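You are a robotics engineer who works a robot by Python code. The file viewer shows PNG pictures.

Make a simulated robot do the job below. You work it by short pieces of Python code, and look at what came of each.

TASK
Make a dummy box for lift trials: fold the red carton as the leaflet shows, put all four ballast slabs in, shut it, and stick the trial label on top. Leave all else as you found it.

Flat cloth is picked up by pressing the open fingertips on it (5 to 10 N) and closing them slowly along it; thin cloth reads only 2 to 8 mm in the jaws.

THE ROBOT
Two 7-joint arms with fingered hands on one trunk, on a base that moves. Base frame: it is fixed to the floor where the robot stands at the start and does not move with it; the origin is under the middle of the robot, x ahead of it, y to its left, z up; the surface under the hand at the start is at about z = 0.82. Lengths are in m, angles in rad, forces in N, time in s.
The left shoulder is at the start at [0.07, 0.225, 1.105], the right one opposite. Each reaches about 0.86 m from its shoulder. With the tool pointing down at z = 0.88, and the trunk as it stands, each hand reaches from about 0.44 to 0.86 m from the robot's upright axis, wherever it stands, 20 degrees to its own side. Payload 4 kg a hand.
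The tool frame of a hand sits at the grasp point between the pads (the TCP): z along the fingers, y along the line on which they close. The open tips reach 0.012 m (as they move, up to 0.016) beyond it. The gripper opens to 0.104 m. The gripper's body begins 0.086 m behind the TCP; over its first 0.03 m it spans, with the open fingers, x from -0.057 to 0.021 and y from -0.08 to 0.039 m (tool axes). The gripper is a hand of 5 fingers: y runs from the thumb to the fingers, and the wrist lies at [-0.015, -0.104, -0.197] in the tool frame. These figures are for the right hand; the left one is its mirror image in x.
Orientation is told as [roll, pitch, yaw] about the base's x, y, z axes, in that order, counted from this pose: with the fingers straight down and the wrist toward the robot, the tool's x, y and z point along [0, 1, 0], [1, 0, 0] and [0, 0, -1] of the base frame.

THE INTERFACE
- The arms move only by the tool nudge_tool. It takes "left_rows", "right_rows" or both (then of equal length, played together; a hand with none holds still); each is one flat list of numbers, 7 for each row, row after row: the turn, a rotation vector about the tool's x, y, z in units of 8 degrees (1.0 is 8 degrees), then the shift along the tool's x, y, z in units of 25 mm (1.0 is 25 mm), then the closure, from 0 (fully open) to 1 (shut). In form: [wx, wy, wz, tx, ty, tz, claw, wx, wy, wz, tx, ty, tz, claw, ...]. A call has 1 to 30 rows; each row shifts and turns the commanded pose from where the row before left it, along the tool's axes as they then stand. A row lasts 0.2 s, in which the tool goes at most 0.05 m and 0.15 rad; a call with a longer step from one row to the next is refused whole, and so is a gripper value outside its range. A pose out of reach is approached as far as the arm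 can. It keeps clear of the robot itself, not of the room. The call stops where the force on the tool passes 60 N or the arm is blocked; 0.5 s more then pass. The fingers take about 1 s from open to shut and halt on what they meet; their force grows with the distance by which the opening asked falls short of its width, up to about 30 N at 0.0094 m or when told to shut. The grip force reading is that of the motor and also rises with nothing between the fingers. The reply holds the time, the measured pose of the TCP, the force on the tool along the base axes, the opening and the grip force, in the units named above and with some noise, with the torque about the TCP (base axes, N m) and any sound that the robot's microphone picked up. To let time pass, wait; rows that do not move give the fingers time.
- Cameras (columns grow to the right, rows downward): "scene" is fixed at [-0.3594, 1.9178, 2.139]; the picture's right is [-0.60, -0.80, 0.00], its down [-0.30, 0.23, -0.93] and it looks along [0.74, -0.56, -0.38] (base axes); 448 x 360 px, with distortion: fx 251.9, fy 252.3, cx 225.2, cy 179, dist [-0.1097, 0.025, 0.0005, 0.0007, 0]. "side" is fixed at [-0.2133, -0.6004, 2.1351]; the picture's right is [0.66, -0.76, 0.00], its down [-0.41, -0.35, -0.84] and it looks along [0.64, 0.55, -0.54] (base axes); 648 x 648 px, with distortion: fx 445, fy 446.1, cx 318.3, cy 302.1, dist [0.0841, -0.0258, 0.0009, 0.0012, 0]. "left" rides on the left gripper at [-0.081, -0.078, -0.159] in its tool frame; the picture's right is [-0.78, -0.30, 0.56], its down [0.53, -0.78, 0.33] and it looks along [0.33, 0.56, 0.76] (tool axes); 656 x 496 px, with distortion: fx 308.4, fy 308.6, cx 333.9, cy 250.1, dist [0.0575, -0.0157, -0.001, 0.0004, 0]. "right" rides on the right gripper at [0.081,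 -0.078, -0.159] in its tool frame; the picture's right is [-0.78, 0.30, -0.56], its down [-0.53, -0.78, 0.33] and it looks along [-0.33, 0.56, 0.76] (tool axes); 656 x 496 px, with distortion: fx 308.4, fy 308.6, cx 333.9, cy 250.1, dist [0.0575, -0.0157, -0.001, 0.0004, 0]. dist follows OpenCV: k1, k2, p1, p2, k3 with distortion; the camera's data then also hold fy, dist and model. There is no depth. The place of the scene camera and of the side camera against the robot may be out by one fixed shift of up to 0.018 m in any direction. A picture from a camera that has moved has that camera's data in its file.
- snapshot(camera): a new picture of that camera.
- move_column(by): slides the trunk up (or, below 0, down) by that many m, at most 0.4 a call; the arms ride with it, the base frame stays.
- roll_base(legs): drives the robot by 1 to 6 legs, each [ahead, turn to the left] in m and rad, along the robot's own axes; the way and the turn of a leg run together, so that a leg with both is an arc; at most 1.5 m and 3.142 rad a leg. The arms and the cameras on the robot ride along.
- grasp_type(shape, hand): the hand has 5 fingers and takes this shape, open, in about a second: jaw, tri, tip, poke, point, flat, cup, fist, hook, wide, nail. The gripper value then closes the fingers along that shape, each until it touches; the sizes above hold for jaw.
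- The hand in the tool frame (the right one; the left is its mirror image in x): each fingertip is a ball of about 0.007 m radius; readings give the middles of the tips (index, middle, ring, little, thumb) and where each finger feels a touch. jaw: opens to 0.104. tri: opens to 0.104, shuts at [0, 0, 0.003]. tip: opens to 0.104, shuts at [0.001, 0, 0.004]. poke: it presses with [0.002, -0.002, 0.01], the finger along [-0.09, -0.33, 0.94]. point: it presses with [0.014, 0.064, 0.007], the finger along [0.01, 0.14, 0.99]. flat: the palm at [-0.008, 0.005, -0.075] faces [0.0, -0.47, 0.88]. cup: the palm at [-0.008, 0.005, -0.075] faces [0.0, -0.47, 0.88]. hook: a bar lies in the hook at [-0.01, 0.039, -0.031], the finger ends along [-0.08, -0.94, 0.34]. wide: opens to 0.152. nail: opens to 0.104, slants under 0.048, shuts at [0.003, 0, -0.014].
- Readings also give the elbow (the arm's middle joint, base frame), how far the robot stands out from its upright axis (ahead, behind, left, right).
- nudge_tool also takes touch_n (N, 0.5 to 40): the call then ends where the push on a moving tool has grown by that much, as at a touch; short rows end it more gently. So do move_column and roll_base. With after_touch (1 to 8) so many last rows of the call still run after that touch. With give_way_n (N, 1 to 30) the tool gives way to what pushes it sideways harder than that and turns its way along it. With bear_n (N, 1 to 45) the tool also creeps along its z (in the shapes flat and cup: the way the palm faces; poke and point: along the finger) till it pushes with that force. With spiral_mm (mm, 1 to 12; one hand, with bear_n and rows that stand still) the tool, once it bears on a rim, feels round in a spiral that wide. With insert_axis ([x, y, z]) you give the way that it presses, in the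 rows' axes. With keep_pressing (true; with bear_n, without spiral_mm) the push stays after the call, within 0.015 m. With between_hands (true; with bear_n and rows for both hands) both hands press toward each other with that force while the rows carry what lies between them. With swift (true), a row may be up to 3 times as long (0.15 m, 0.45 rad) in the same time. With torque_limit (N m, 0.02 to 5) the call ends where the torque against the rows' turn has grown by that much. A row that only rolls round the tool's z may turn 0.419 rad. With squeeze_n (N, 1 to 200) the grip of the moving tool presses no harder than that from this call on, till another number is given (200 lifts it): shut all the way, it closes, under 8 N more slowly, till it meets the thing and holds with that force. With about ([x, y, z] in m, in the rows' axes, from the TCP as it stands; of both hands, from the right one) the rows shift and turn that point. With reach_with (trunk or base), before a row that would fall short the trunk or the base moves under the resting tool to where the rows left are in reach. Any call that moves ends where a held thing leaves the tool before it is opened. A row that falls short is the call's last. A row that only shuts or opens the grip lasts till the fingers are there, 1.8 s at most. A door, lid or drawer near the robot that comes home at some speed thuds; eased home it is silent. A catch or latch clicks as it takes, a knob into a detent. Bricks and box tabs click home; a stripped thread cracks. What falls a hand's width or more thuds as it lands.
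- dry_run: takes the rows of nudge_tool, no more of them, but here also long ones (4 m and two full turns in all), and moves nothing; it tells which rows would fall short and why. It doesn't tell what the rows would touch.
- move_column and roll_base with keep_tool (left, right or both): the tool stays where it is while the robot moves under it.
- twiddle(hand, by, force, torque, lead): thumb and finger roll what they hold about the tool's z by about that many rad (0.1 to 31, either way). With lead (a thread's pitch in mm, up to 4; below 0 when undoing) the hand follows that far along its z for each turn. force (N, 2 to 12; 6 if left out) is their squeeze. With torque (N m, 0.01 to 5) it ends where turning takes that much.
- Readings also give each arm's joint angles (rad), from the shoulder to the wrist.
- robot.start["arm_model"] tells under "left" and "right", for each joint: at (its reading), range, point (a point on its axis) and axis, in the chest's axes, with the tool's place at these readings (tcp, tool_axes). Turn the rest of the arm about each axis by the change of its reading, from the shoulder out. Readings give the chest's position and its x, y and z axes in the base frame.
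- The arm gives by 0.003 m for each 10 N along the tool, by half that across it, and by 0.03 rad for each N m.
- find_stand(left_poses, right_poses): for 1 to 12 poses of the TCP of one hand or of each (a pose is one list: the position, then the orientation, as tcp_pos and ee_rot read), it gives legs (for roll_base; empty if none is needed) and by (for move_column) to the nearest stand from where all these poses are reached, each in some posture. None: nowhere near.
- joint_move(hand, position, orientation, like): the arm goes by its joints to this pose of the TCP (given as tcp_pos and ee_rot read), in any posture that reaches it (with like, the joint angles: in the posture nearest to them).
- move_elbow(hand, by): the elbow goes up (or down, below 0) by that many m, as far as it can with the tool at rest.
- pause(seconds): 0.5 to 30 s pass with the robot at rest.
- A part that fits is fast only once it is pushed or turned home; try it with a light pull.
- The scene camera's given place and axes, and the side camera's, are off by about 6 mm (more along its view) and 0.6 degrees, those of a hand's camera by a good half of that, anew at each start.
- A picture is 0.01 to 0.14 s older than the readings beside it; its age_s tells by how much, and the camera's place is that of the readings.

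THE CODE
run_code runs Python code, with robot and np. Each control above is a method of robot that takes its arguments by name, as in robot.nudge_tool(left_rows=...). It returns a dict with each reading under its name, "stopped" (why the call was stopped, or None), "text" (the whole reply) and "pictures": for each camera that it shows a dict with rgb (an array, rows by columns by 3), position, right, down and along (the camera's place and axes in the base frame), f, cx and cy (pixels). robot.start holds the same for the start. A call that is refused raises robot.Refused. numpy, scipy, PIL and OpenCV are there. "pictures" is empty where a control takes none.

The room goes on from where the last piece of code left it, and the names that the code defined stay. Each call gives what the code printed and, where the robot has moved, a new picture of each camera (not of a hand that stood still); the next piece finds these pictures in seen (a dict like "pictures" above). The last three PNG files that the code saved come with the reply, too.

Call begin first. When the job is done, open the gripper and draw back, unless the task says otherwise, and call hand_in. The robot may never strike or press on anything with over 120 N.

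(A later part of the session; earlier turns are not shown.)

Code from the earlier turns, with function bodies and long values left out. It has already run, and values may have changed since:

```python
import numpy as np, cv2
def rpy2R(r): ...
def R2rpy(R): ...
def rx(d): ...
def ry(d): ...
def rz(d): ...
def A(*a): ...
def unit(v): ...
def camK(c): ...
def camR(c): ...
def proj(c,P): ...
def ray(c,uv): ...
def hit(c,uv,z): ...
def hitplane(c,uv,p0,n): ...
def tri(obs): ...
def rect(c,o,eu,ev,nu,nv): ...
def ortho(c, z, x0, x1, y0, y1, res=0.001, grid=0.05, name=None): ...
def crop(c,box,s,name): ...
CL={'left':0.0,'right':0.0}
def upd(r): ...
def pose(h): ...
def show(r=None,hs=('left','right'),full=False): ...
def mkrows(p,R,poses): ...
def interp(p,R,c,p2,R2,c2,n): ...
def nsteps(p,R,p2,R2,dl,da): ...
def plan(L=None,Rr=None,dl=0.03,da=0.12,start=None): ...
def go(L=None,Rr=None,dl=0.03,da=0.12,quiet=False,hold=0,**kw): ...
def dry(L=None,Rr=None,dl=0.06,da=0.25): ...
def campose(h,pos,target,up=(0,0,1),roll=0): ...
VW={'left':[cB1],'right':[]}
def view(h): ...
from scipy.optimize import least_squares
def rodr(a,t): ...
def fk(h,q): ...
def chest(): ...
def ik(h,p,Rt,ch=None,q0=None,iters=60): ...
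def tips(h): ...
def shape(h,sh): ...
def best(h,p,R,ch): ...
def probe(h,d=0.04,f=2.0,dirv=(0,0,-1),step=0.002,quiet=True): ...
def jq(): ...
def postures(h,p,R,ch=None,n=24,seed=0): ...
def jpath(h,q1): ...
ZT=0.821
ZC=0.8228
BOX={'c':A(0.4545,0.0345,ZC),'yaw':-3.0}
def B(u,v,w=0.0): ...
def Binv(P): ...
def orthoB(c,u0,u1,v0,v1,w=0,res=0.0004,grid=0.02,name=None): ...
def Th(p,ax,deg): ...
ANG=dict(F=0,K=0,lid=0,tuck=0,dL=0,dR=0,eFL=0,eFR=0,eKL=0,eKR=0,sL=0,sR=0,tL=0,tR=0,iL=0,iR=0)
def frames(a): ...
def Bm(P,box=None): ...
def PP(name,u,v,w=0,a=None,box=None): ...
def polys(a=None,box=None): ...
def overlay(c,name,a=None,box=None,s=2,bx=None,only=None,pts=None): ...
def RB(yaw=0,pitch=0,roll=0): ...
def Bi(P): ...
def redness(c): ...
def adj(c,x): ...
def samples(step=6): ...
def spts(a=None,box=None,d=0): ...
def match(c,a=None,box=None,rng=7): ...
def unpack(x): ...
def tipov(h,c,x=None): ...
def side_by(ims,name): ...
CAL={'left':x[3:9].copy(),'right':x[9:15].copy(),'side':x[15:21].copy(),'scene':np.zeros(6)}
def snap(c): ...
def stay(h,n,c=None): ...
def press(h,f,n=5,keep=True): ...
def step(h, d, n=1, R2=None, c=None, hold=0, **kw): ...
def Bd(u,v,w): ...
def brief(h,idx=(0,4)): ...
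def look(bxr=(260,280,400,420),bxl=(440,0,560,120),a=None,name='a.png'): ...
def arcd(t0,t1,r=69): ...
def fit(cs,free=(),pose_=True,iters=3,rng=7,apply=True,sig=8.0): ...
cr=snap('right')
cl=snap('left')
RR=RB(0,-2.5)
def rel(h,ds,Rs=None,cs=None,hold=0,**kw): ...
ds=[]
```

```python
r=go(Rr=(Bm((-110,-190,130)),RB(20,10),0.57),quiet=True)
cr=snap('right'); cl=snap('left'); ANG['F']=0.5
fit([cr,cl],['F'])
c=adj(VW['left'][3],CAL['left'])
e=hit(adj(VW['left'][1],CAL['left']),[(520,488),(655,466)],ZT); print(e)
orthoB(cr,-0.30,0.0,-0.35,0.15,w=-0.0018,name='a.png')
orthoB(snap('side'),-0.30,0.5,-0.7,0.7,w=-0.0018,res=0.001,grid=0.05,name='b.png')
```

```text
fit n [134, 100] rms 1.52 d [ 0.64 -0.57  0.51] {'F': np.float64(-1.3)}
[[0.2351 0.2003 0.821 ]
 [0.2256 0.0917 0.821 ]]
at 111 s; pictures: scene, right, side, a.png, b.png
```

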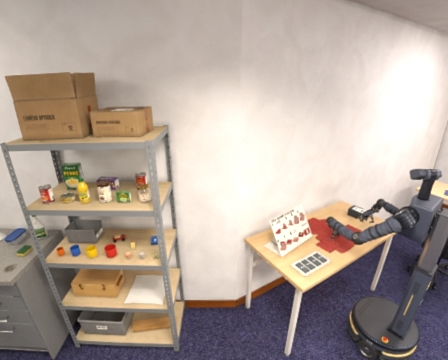

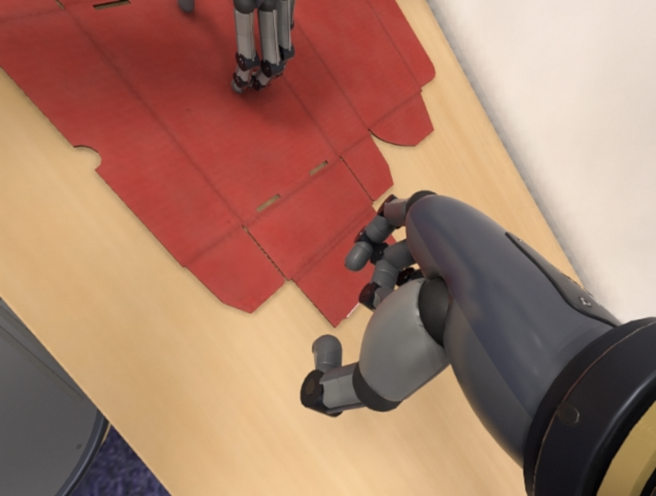

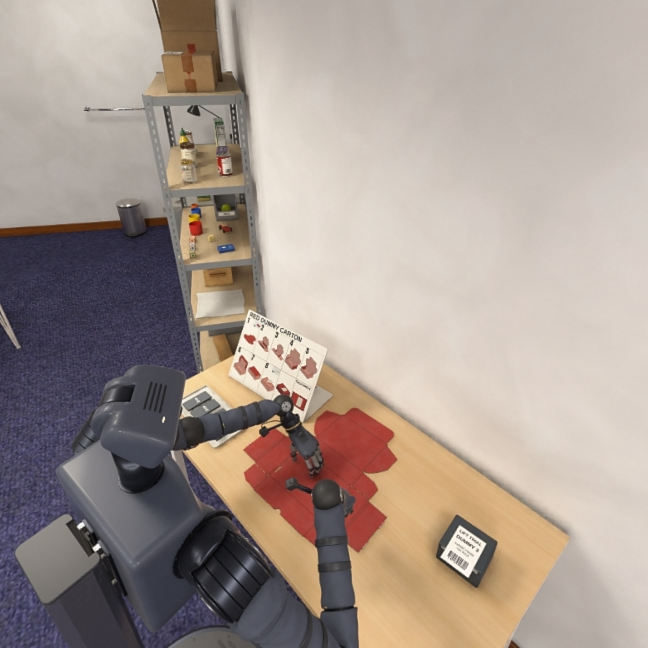

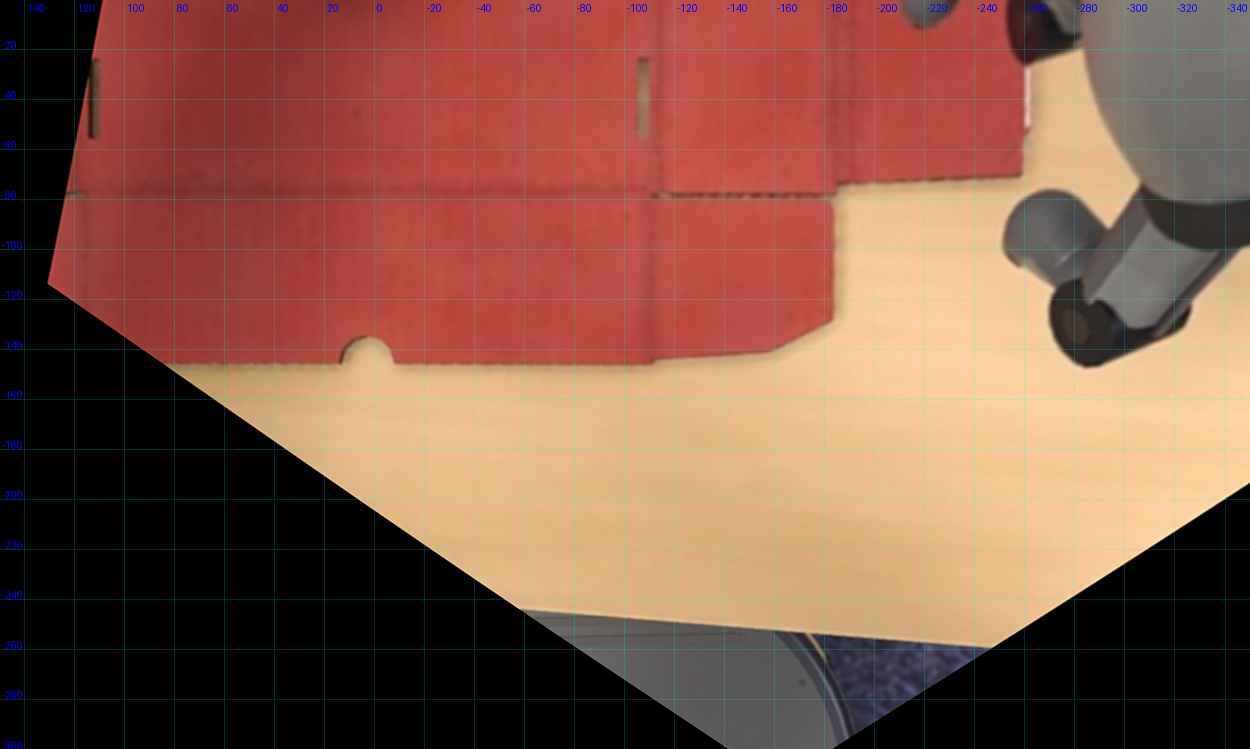

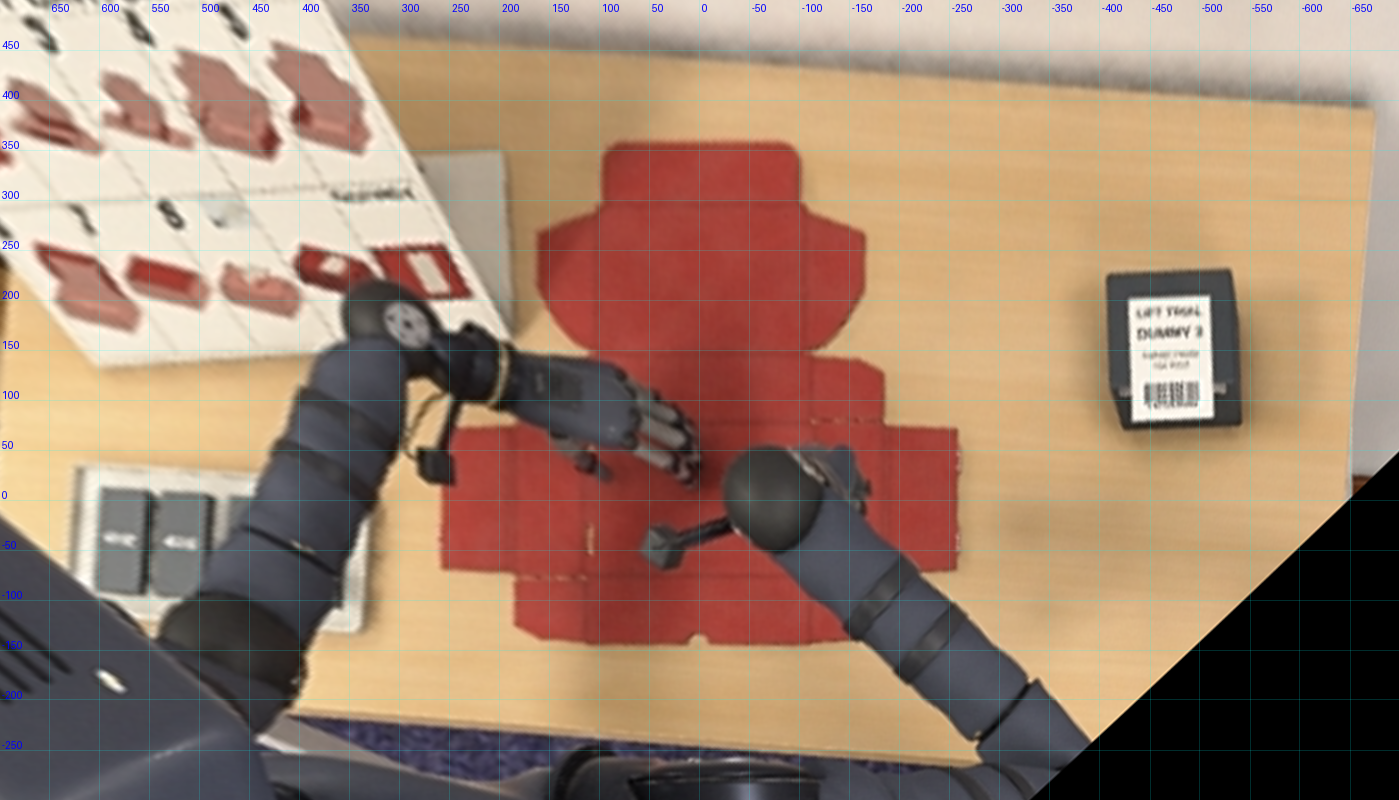

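```python
ANG['F']=0
fit([cr,snap('side')],[])
NI=A(0.004,0.0265,-0.0062)
RR=RB(0,7)
def at(P,R,t): return np.asarray(P)-R@np.asarray(t)
r=go(Rr=[(at(Bm((84,-225,50)),RR,NI),RR,0.56),(at(Bm((84,-225,6)),RR,NI),RR,0.56)],quiet=True)
r=probe('right',0.015,2.0,step=0.001); brief('right')
r=press('right',5,3,False); brief('right')
for i in range(12):
    r=step('right',Bd(-1.5,0,0),1,hold=3,bear_n=5); brief('right')
    if r['right_mean force'][0]>4.5: break
look((280,200,420,340),(250,0,450,200))
```

```text
fit n [145, 238] rms 1.31 d [ 0.21  3.7  -0.35] {}
r tcp [  57.8 -227.9   -5.2] tips [  89.5 -227.5    4.8] [  29.  -226.6   13.6] F [-0.5, -0.1, -0.2] touch None stopped in row 12 (right hand): the force on the tool changed by as much as was asked; the commanded pose now lies on the row's line, as far along as the tool got []
t=116.7 stopped: None
  right p [ 0.508  -0.1991  0.815 ] rpy [ 0.1  6.7 -1.8] F [0.2, -1.2, 5.0] T [-0.01, -0.1, -0.01] w 0.0462 g 0.1
   | left_mean force: [0.45, 0.81, 23.21]
   | left_still pressing with: 24
   | left_touch: [[-0.0096, 0.047, 0.0114], [0.0074, 0.0425, 0.0109], -, -, [-0.004, -0.0494, 0.0108]]
   | right_mean force: [0.35, -0.27, 2.69]
   | right_touch: [[0.005, 0.0272, -0.0071], -, -, -, -]
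   | right joints allow a turn about the tool's z of: [1.745, -1.571]
r tcp [  57.5 -228.7   -7.8] tips [  88.9 -227.7    3.7] [  28.5 -227.3   10.8] F [0.35, -0.27, 2.69] touch [[0.005, 0.0272, -0.0071], None, None, None, None]  []
r tcp [  57.  -228.    -6.4] tips [  88.6 -227.1    2.9] [  28.  -226.7   12.1] F [1.15, -0.42, 6.29] touch [[0.0041, 0.027, -0.0059], None, None, None, None]  []
r tcp [  55.3 -229.6   -5.2] tips [  88.  -228.2    5.4] [  26.3 -228.3   13.4] F [1.59, -0.07, 4.41] touch [[0.0046, 0.0273, -0.0053], None, None, None, None]  []
r tcp [  54.1 -228.6   -6. ] tips [  85.8 -227.4    4.8] [  25.1 -227.3   12.5] F [1.72, -0.07, 4.8] touch [[0.0047, 0.0269, -0.0068], None, None, None, None]  []
r tcp [  52.9 -228.4   -6.1] tips [  84.6 -227.3    4.7] [  23.9 -227.2   12.4] F [1.97, -0.24, 4.84] touch [[0.0044, 0.0265, -0.0056], None, None, None, None]  []
r tcp [  50.4 -228.    -5.7] tips [  82.2 -226.9    5. ] [  21.5 -226.7   12.9] F [1.61, 0.21, 4.75] touch [[0.0048, 0.0267, -0.0059], None, None, None, None]  []
r tcp [  49.3 -227.2   -5.1] tips [  81.1 -226.1    5.6] [  20.4 -225.9   13.5] F [2.03, 0.03, 5.16] touch [[0.0041, 0.0266, -0.007], None, None, None, None]  []
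r tcp [  48.7 -228.4   -5.4] tips [  80.3 -227.4    3.4] [  19.7 -227.2   13.1] F [2.39, 0.59, 5.0] touch [[0.0037, 0.0271, -0.0057], None, None, None, None]  []
r tcp [  46.6 -227.2   -5.8] tips [  79.2 -225.7    3.9] [  17.7 -225.9   12.8] F [4.0, 0.71, 3.99] touch [[0.0012, 0.0263, -0.0077], None, None, None, None]  []
r tcp [  45.1 -228.5   -5.9] tips [  77.6 -227.     3.8] [  16.1 -227.1   12.6] F [5.24, -0.48, 4.11] touch [[0.0013, 0.0267, -0.0081], None, None, None, None]  []
at 127 s; pictures: scene, right, side, a.png
```

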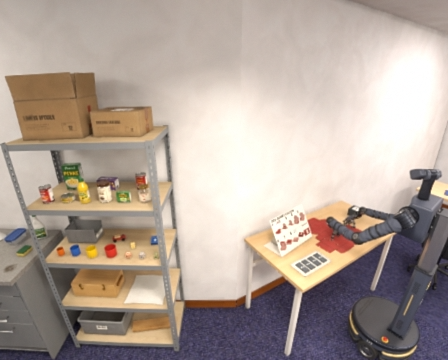

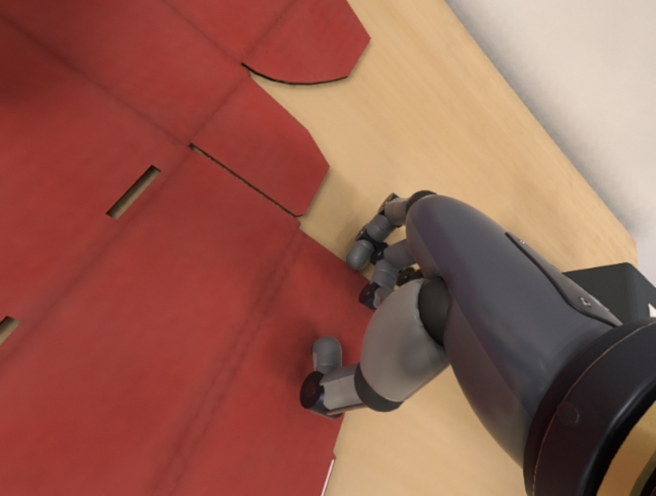

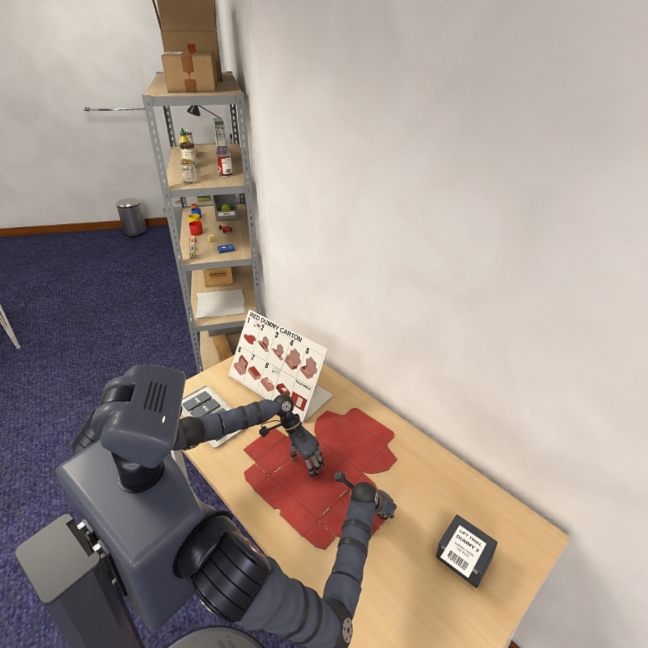

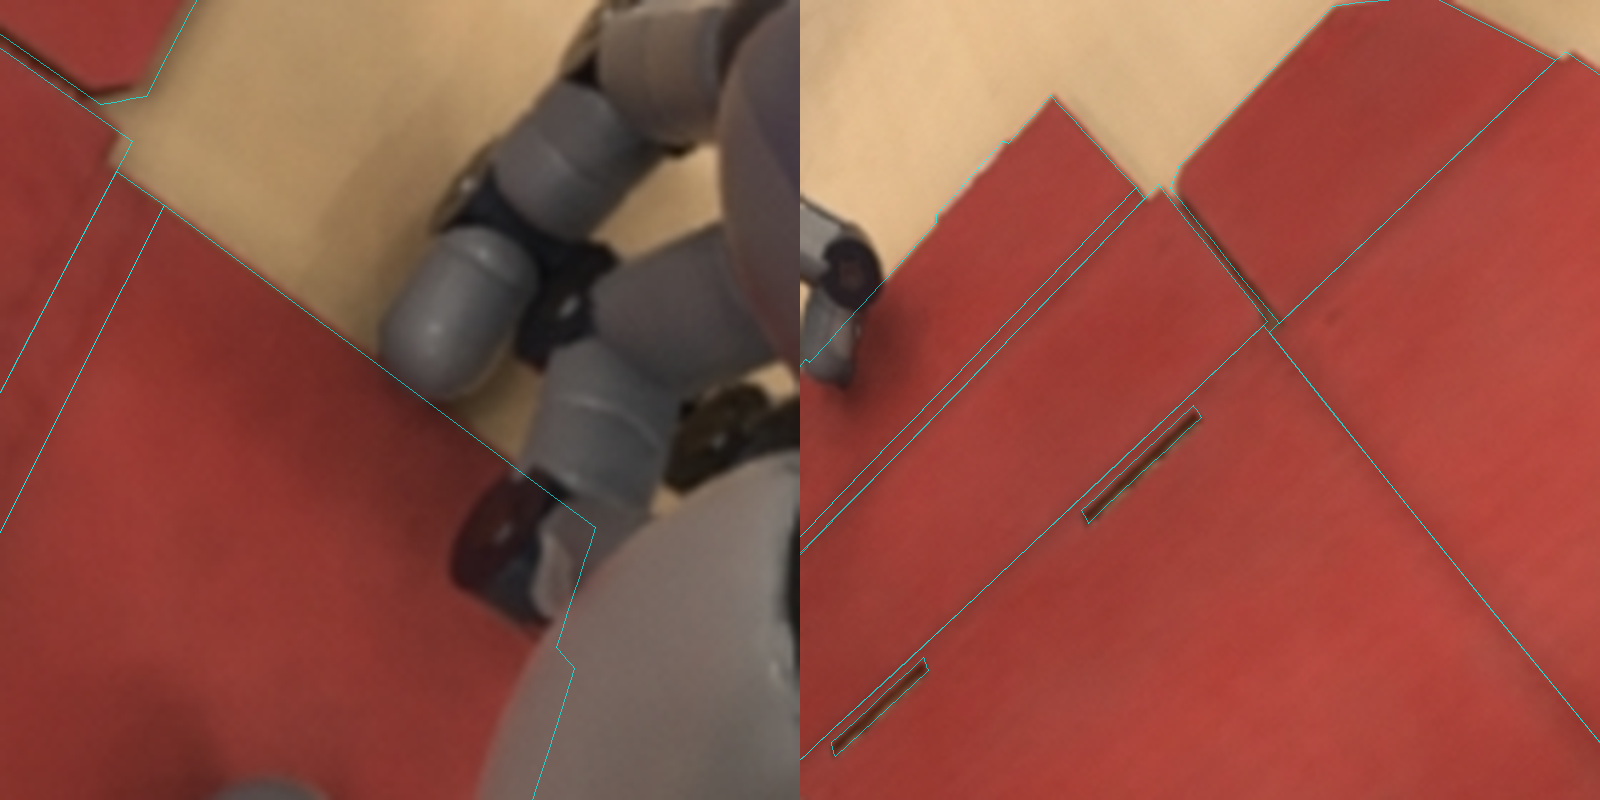

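```python
for i in range(4):
    r=step('right',Bd(-0.3,0.1*i,4),2,hold=3); brief('right')
look((200,150,460,410),(200,0,450,250))
```

```text
r tcp [  44.7 -228.8   -5.2] tips [  74.8 -227.5    5.5] [  15.8 -227.4   13.6] F [4.32, -0.7, 0.34] touch [[-0.0021, 0.0249, -0.0074], None, None, None, None]  []
r tcp [  44.2 -228.7   -0.9] tips [  74.3 -227.4    9.8] [  15.4 -227.4   17.9] F [3.13, -0.5, -0.35] touch [[-0.003, 0.0244, -0.0081], None, None, None, None]  []
r tcp [  42.8 -227.8    3.2] tips [  74.2 -226.3   13. ] [  14.  -226.5   22. ] F [3.11, -0.31, -0.35] touch [[-0.0032, 0.0259, -0.0083], None, None, None, None]  []
r tcp [  40.6 -227.8    6.9] tips [  72.  -226.2   16.7] [  11.8 -226.5   25.7] F [3.03, -0.15, -0.22] touch [[-0.0043, 0.0267, -0.0069], None, None, None, None]  []
at 132 s; pictures: scene, right, side, a.png
```

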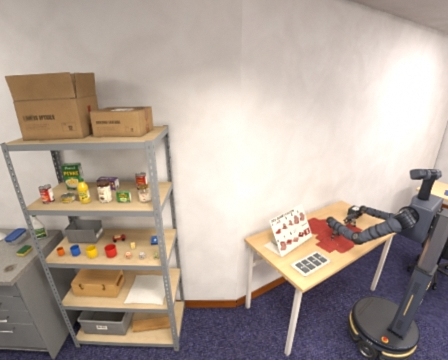

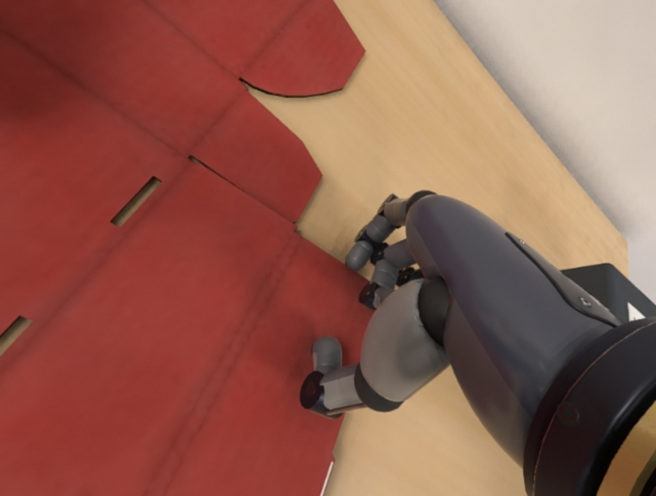

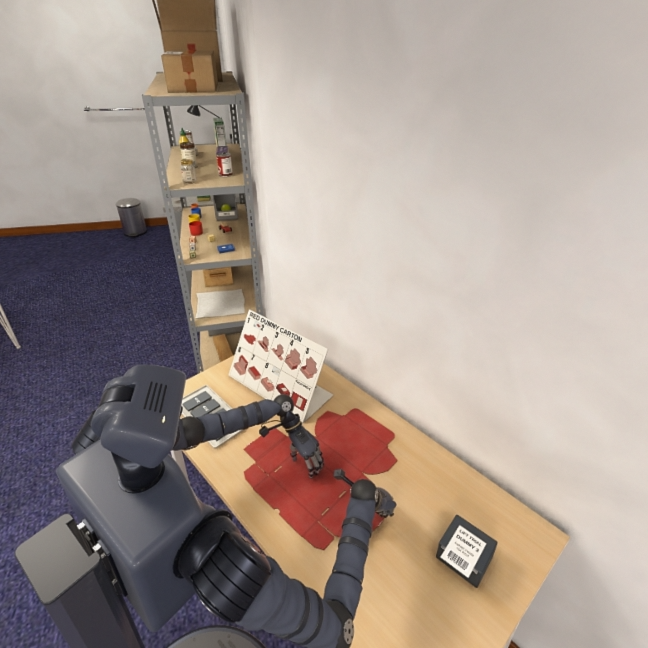

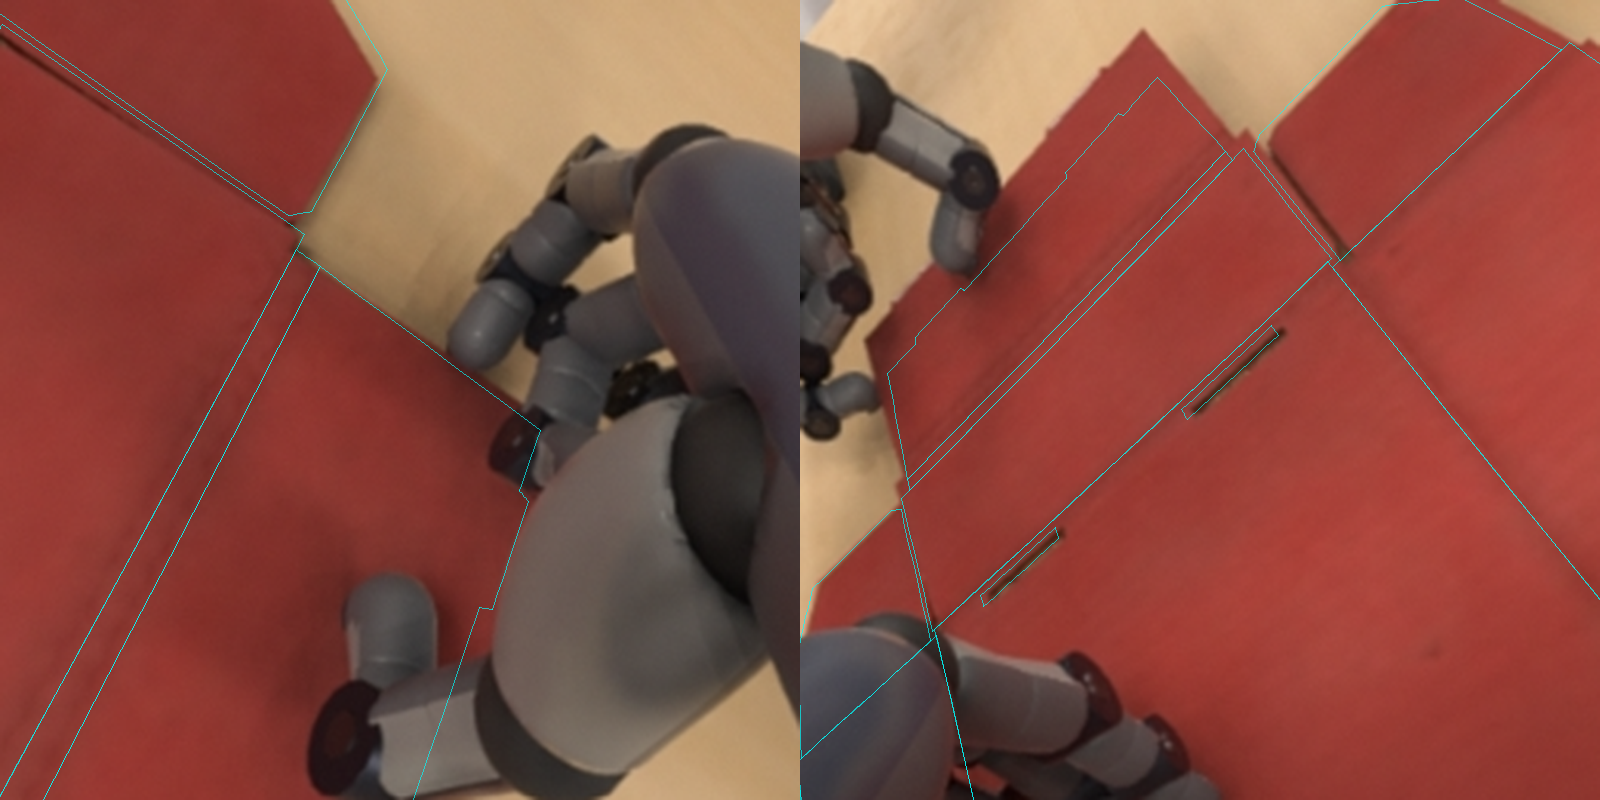

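```python
for i in range(6):
    r=step('right',Bd(0.8,0,0),1,hold=4); brief('right')
    if r.get('right_touch') is None: break
look((200,150,460,410),(200,0,450,250))
```

```text
r tcp [  43.7 -228.1    7. ] tips [  75.1 -226.6   16.8] [  14.9 -226.8   25.8] F [3.43, -0.21, -0.49] touch [[-0.004, 0.0257, -0.0077], None, None, None, None]  []
r tcp [  43.9 -228.2    6.6] tips [  75.1 -227.    16.9] [  15.1 -226.9   25.4] F [2.75, -0.25, -0.81] touch [[-0.0035, 0.0254, -0.0082], None, None, None, None]  []
r tcp [  43.4 -227.9    8.4] tips [  74.5 -226.8   18.7] [  14.6 -226.6   27.2] F [1.56, -0.66, -0.06] touch [[-0.0037, 0.025, -0.0082], None, None, None, None]  []
r tcp [  44.5 -228.     7.9] tips [  76.1 -227.    18.1] [  15.7 -226.7   26.7] F [0.05, 0.03, 0.01] touch None  []
at 137 s; pictures: scene, side, a.png
```

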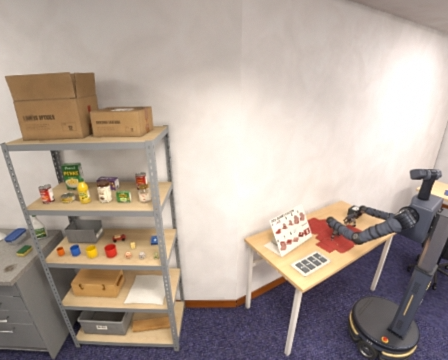

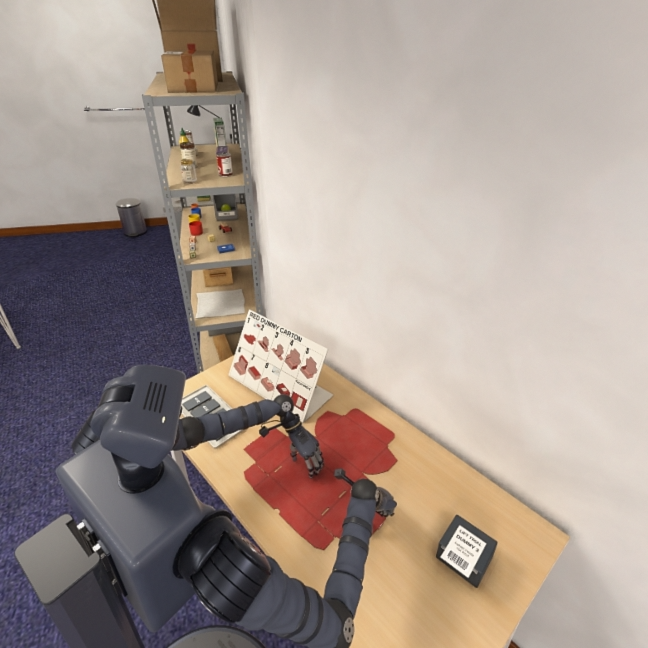

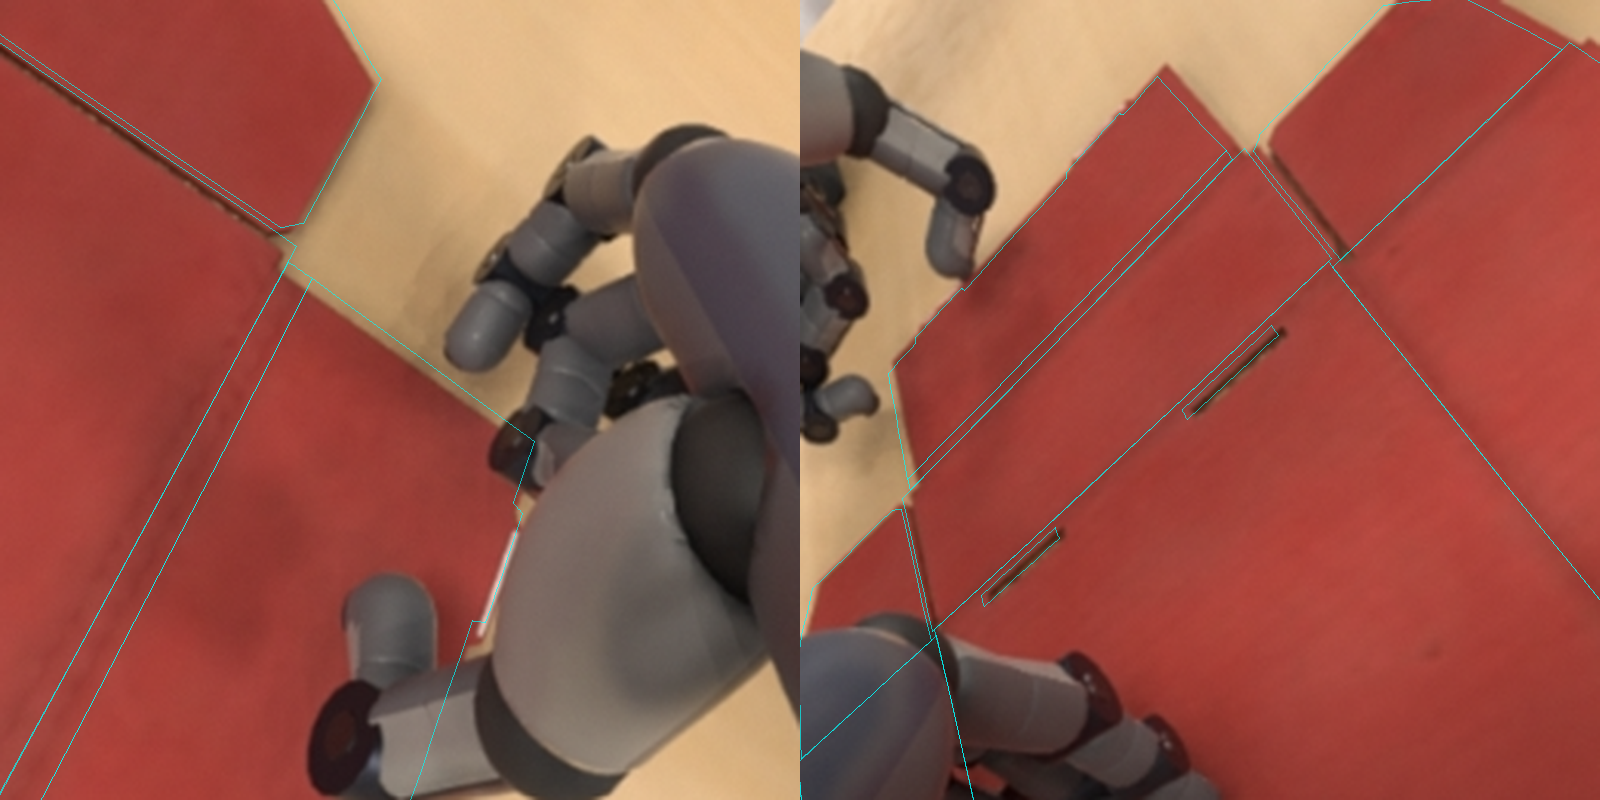

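```python
r=go(Rr=[(pose('right')[0]+A(0,0,0.04),None),(A(0.40,-0.25,0.98),RB(20,10))],quiet=True)
fit([snap('right'),snap('side')],[]); print(BOX)
r=press('left',8,6,False)
def drag(h,c2,yaw2,f=8,dl=0.012):
    p,R=pose(h); dy=yaw2-BOX['yaw']; c2=A(c2[0],c2[1],ZC)
    p2=c2+rz(dy)@(p-BOX['c']); n=max(2,int(np.ceil(np.linalg.norm(p2-p)/dl)),int(abs(dy)/2))
    r=step(h,p2-p,n,R2=rz(dy)@R,hold=2,bear_n=f); show(r,(h,)); BOX.update(c=c2,yaw=yaw2); return r
r=drag('left',(0.319,-0.005),-5.3)
cr=snap('right'); cs=snap('side')
side_by([overlay(cr,None,s=1.3),overlay(cs,None,s=3,bx=(200,400,420,600))],'a.png')
```

```text
fit n [114, 215] rms 1.15 d [-1.4  -1.68 -0.6 ] {}
{'c': array([0.4556, 0.0295, 0.8228]), 'yaw': np.float64(-2.2106935346621945)}
t=140.4 stopped: None
  left p [0.4794 0.0796 0.8332] rpy [  0.5  -0.3 -93.1] F [0.9, -0.6, 8.7] T [-0.08, -0.02, -0.06] w 0.0723 g 0.7
   | left_mean force: [0.05, -0.73, 10.93]
   | left_touch: [[-0.0099, 0.0472, 0.011], [0.0075, 0.0447, 0.011], -, -, [-0.0025, -0.0486, 0.0109]]
   | right_mean force: [-0.03, 0.03, 0.02]
   | left joints allow a turn about the tool's z of: [0.698, -2.094]
t=143.7 stopped: None
  left p [0.3473 0.0449 0.835 ] rpy [  0.2  -0.3 -95.9] F [2.3, 0.4, 8.0] T [-0.28, -0.09, 0.08] w 0.0724 g 0.1
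   | left_mean force: [2.95, 1.1, 8.26]
   | left_touch: [-, [0.0081, 0.0435, 0.0121], -, -, [-0.0041, -0.0503, 0.0105]]
   | right_mean force: [-0.19, 0.19, -0.1]
   | left joints allow a turn about the tool's z of: [2.618, -1.745]
at 144 s; pictures: scene, right, left, side, a.png
```

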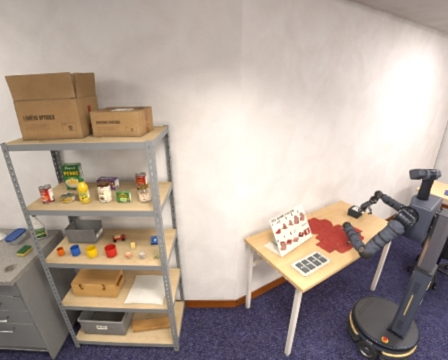

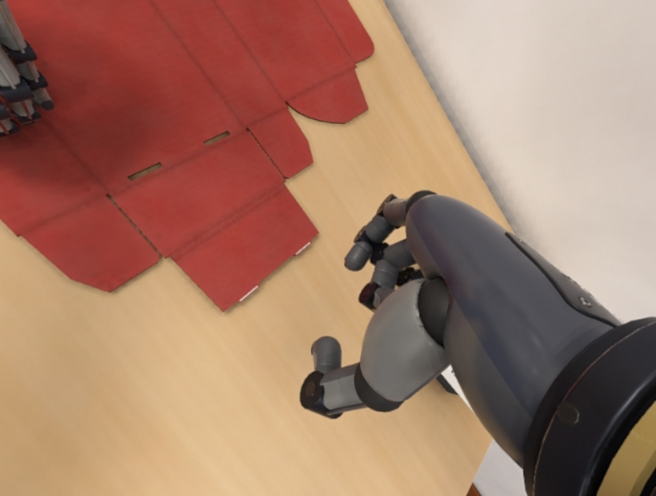

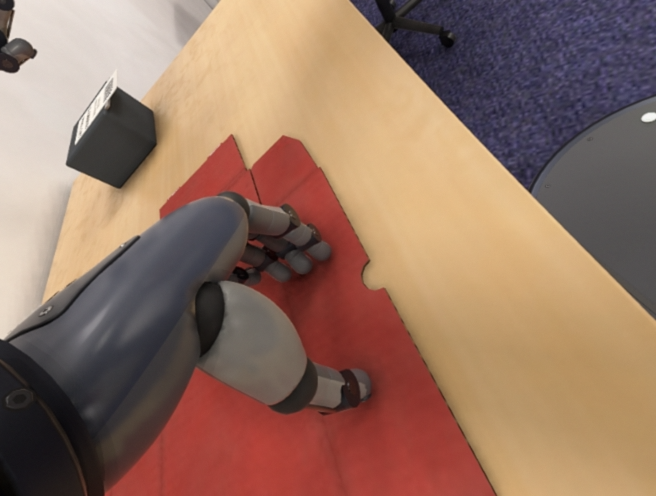

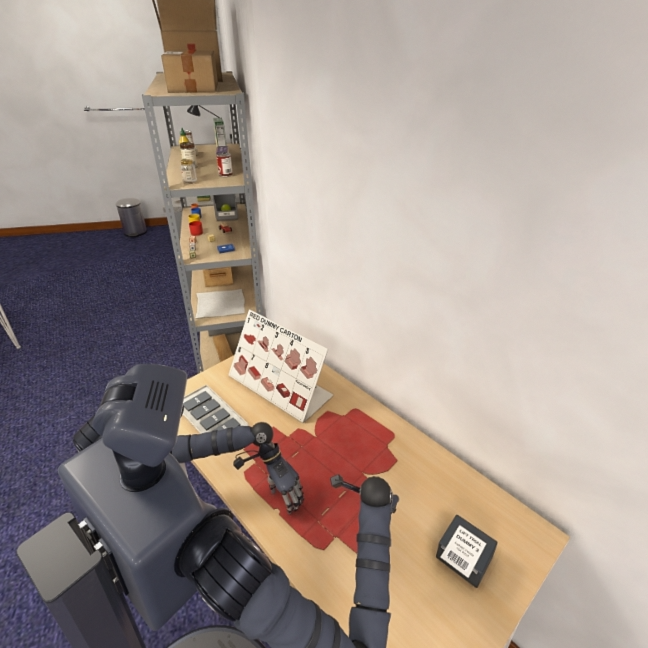

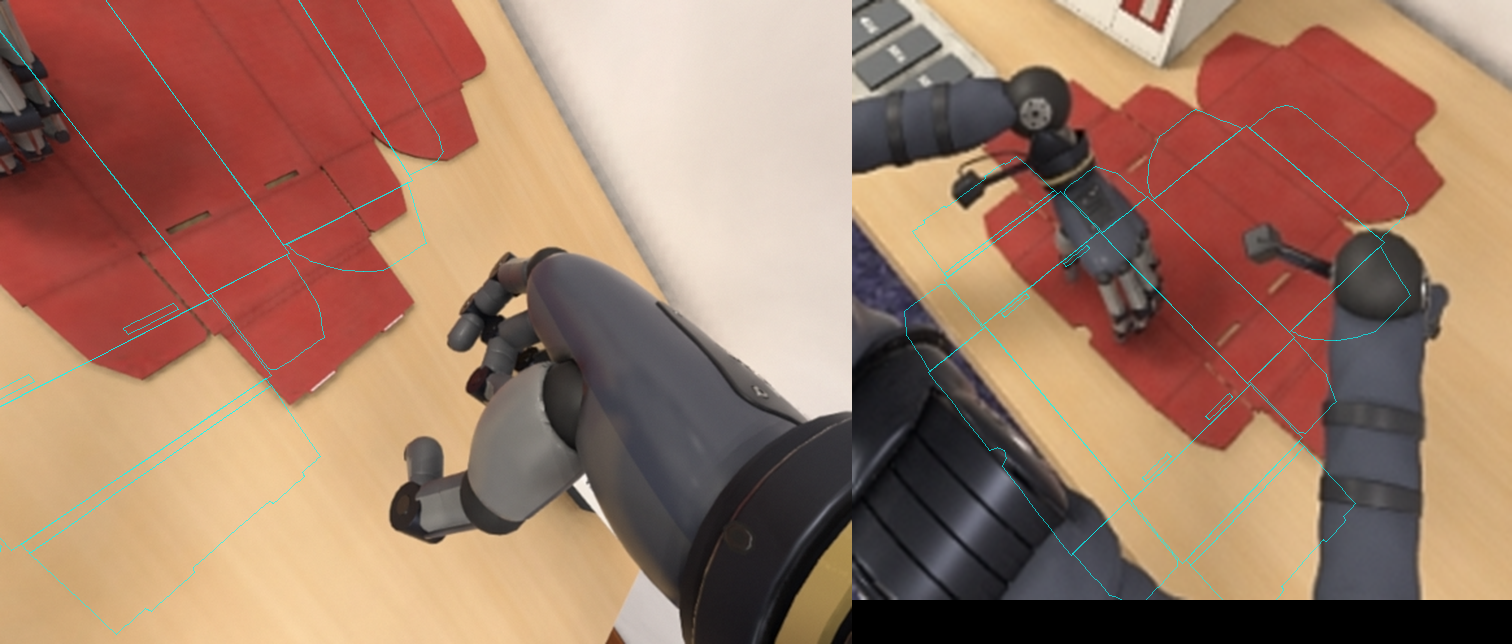

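```python
BOX.update(c=A(0.4556,0.0295,ZC),yaw=-2.21)
r=go(L=(pose('left')[0]+A(0.04,0.06,0.10),RB(-60)),quiet=True)
fit([snap('right'),snap('side')],[]); print(BOX)
for sh in ('point','hook','cup','flat'):
    shape('left',sh); r=upd(robot.pause(seconds=0.5)); print('    ',r['left_fingertips'])
```

```text
fit n [113, 214] rms 0.99 d [-0.2  -0.31  0.02] {}
{'c': array([0.4554, 0.0292, 0.8228]), 'yaw': np.float64(-2.18747521166223)}
left point [[-0.0149, 0.0664, -0.0023], [0.0098, -0.0085, -0.0517], [0.0253, -0.0105, -0.0591], [0.0372, -0.0106, -0.0601], [-0.0183, 0.031, -0.0267]] 0.0002
     [[-0.0143, 0.0628, 0.0002], [0.0103, -0.0074, -0.0579], [0.0246, -0.0107, -0.0635], [0.0374, -0.0111, -0.0651], [-0.0186, 0.0307, -0.0273]]
left hook [[-0.0079, 0.0355, -0.0148], [0.0099, 0.0387, -0.0079], [0.0279, 0.0327, -0.0152], [0.0469, 0.023, -0.0296], [-0.0491, 0.0494, -0.0415]] 0.0402
     [[-0.0079, 0.0336, -0.0161], [0.0097, 0.0373, -0.0095], [0.0277, 0.032, -0.0151], [0.0473, 0.0209, -0.0296], [-0.0491, 0.0494, -0.0415]]
left cup [[-0.0195, 0.0978, -0.0264], [0.0089, 0.1084, -0.0218], [0.0368, 0.0973, -0.0229], [0.0636, 0.0728, -0.0352], [-0.0537, 0.0412, -0.0359]] 0.0544
     [[-0.0191, 0.0982, -0.0292], [0.0099, 0.1104, -0.0246], [0.0377, 0.1004, -0.0269], [0.0641, 0.0751, -0.0382], [-0.0531, 0.0405, -0.0347]]
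left flat [[-0.012, 0.0957, -0.0256], [0.0101, 0.1074, -0.0204], [0.033, 0.0982, -0.0247], [0.0548, 0.0757, -0.0351], [-0.042, 0.0559, -0.0462]] 0.0961
     [[-0.012, 0.0957, -0.0256], [0.0116, 0.1064, -0.0198], [0.033, 0.0982, -0.0247], [0.0551, 0.0771, -0.0369], [-0.0425, 0.0555, -0.0467]]
at 152 s; pictures: scene, left, side
```

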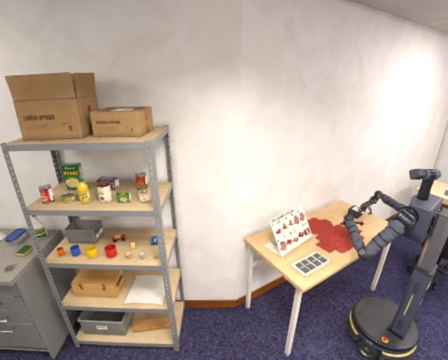

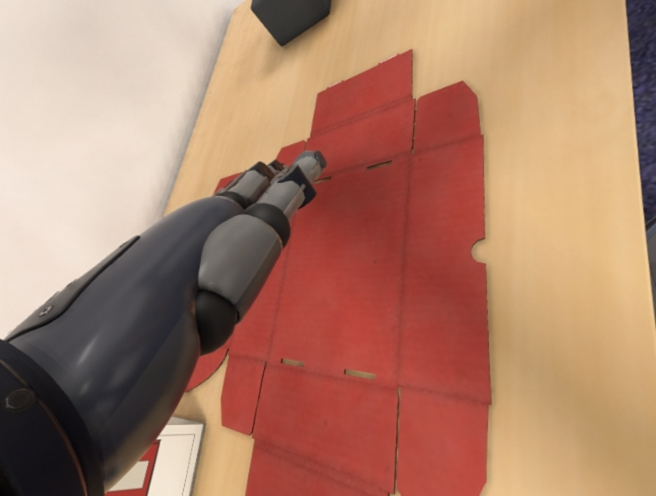

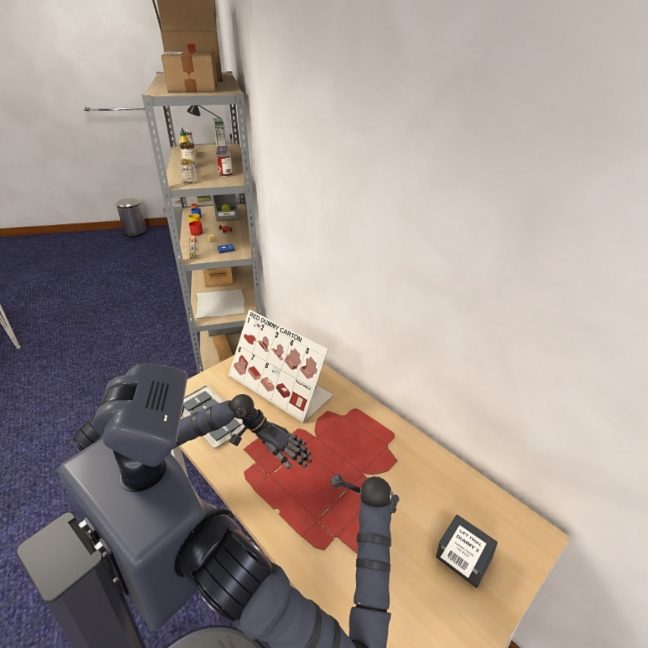

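```python
FL=A(0.011,0.107,-0.020)
RL=RB(-45,-17)
print(dry(L=[(at(Bm((10,10,50)),RL,FL),RL),(at(Bm((10,10,14)),RL,FL),RL)])['text'][:0])
r=go(L=[(at(Bm((10,10,60)),RL,FL),RL),(at(Bm((10,10,15)),RL,FL),RL)],quiet=True)
r=probe('left',0.015,2.0); brief('left',(0,1,2,3,4))
r=press('left',8,6,False); brief('left',(0,1,2,3,4)); jq()
r=drag('left',BOX['c']+A(-0.03,-0.01,0),BOX['yaw']-1.0)
cr=snap('right'); cs=snap('side')
side_by([overlay(cr,None,s=1.3),overlay(cs,None,s=3,bx=(200,400,420,600))],'a.png')
```

```text
3 rows: every row is in reach
left fingertips at the last pose, as now bent (base frame): [[0.441, 0.032, 0.838], [0.465, 0.039, 0.836], [0.475, 0.061, 0.838], [0.475, 0.093, 0.844], [0.389, 0.044, 0.848]]

l tcp [-64.7  69.7 -44.2] tips [-13.8   1.8   8.3] [11.1  9.7  5.2] [19.9 31.6  8.6] [18.1 65.4 14.4] [-65.8  12.3  16.7] F [0.0, 0.2, 1.7] touch [None, [0.011, 0.1052, -0.0137], None, None, None] stopped in row 8 (left hand): the force on the tool changed by as much as was asked; the commanded pose now lies on the row's line, as far along as the tool got []
t=157.7 stopped: None
  left p [0.3919 0.1025 0.7741] rpy [  0.3 -17.6 -47. ] F [-0.3, 0.0, 4.8] T [-0.28, -0.37, -0.04] w 0.0 g 0.1
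   | left_mean force: [-0.38, 0.16, 3.79]
   | left_touch: [[-0.0122, 0.0959, -0.021], [0.0107, 0.1055, -0.0178], [0.0331, 0.0969, -0.0219], -, -]
   | right_mean force: [0.04, 0.02, 0.17]
   | left joints allow a turn about the tool's z of: [4.189, -0.698]
l tcp [-66.3  70.8 -48.7] tips [-14.1   2.1   6.9] [ 9.7 10.5  6.3] [19.  33.4  6. ] [16.1 67.1 10.6] [-67.6  13.8  12.6] F [-0.38, 0.16, 3.79] touch [[-0.0122, 0.0959, -0.021], [0.0107, 0.1055, -0.0178], [0.0331, 0.0969, -0.0219], None, None]  []
left [0.04, 0.442, -0.511, 1.574, 0.97, -0.545, -0.707] elbow [0.0184, 0.3544, 1.0028]
right [0.353, 0.693, -0.325, 2.018, 0.735, -1.562, 0.237] elbow [0.0961, -0.4291, 1.0653]
chest [-0.0806, 0.0002, 1.3035] [-0.0799, -0.0016, 0.001]
t=159.2 stopped: None
  left p [0.3651 0.0944 0.7747] rpy [  0.2 -18.3 -47.3] F [3.2, 2.3, 6.6] T [-0.52, -0.37, 0.24] w 0.0 g 0.2
   | left_mean force: [2.14, 1.05, 7.34]
   | left_touch: [[-0.0121, 0.095, -0.0199], [0.0116, 0.1058, -0.0159], [0.0318, 0.0962, -0.0189], -, -]
   | right_mean force: [0.19, -0.14, -0.04]
   | left joints allow a turn about the tool's z of: [4.363, -0.698]
at 159 s; pictures: scene, left, side, a.png
```

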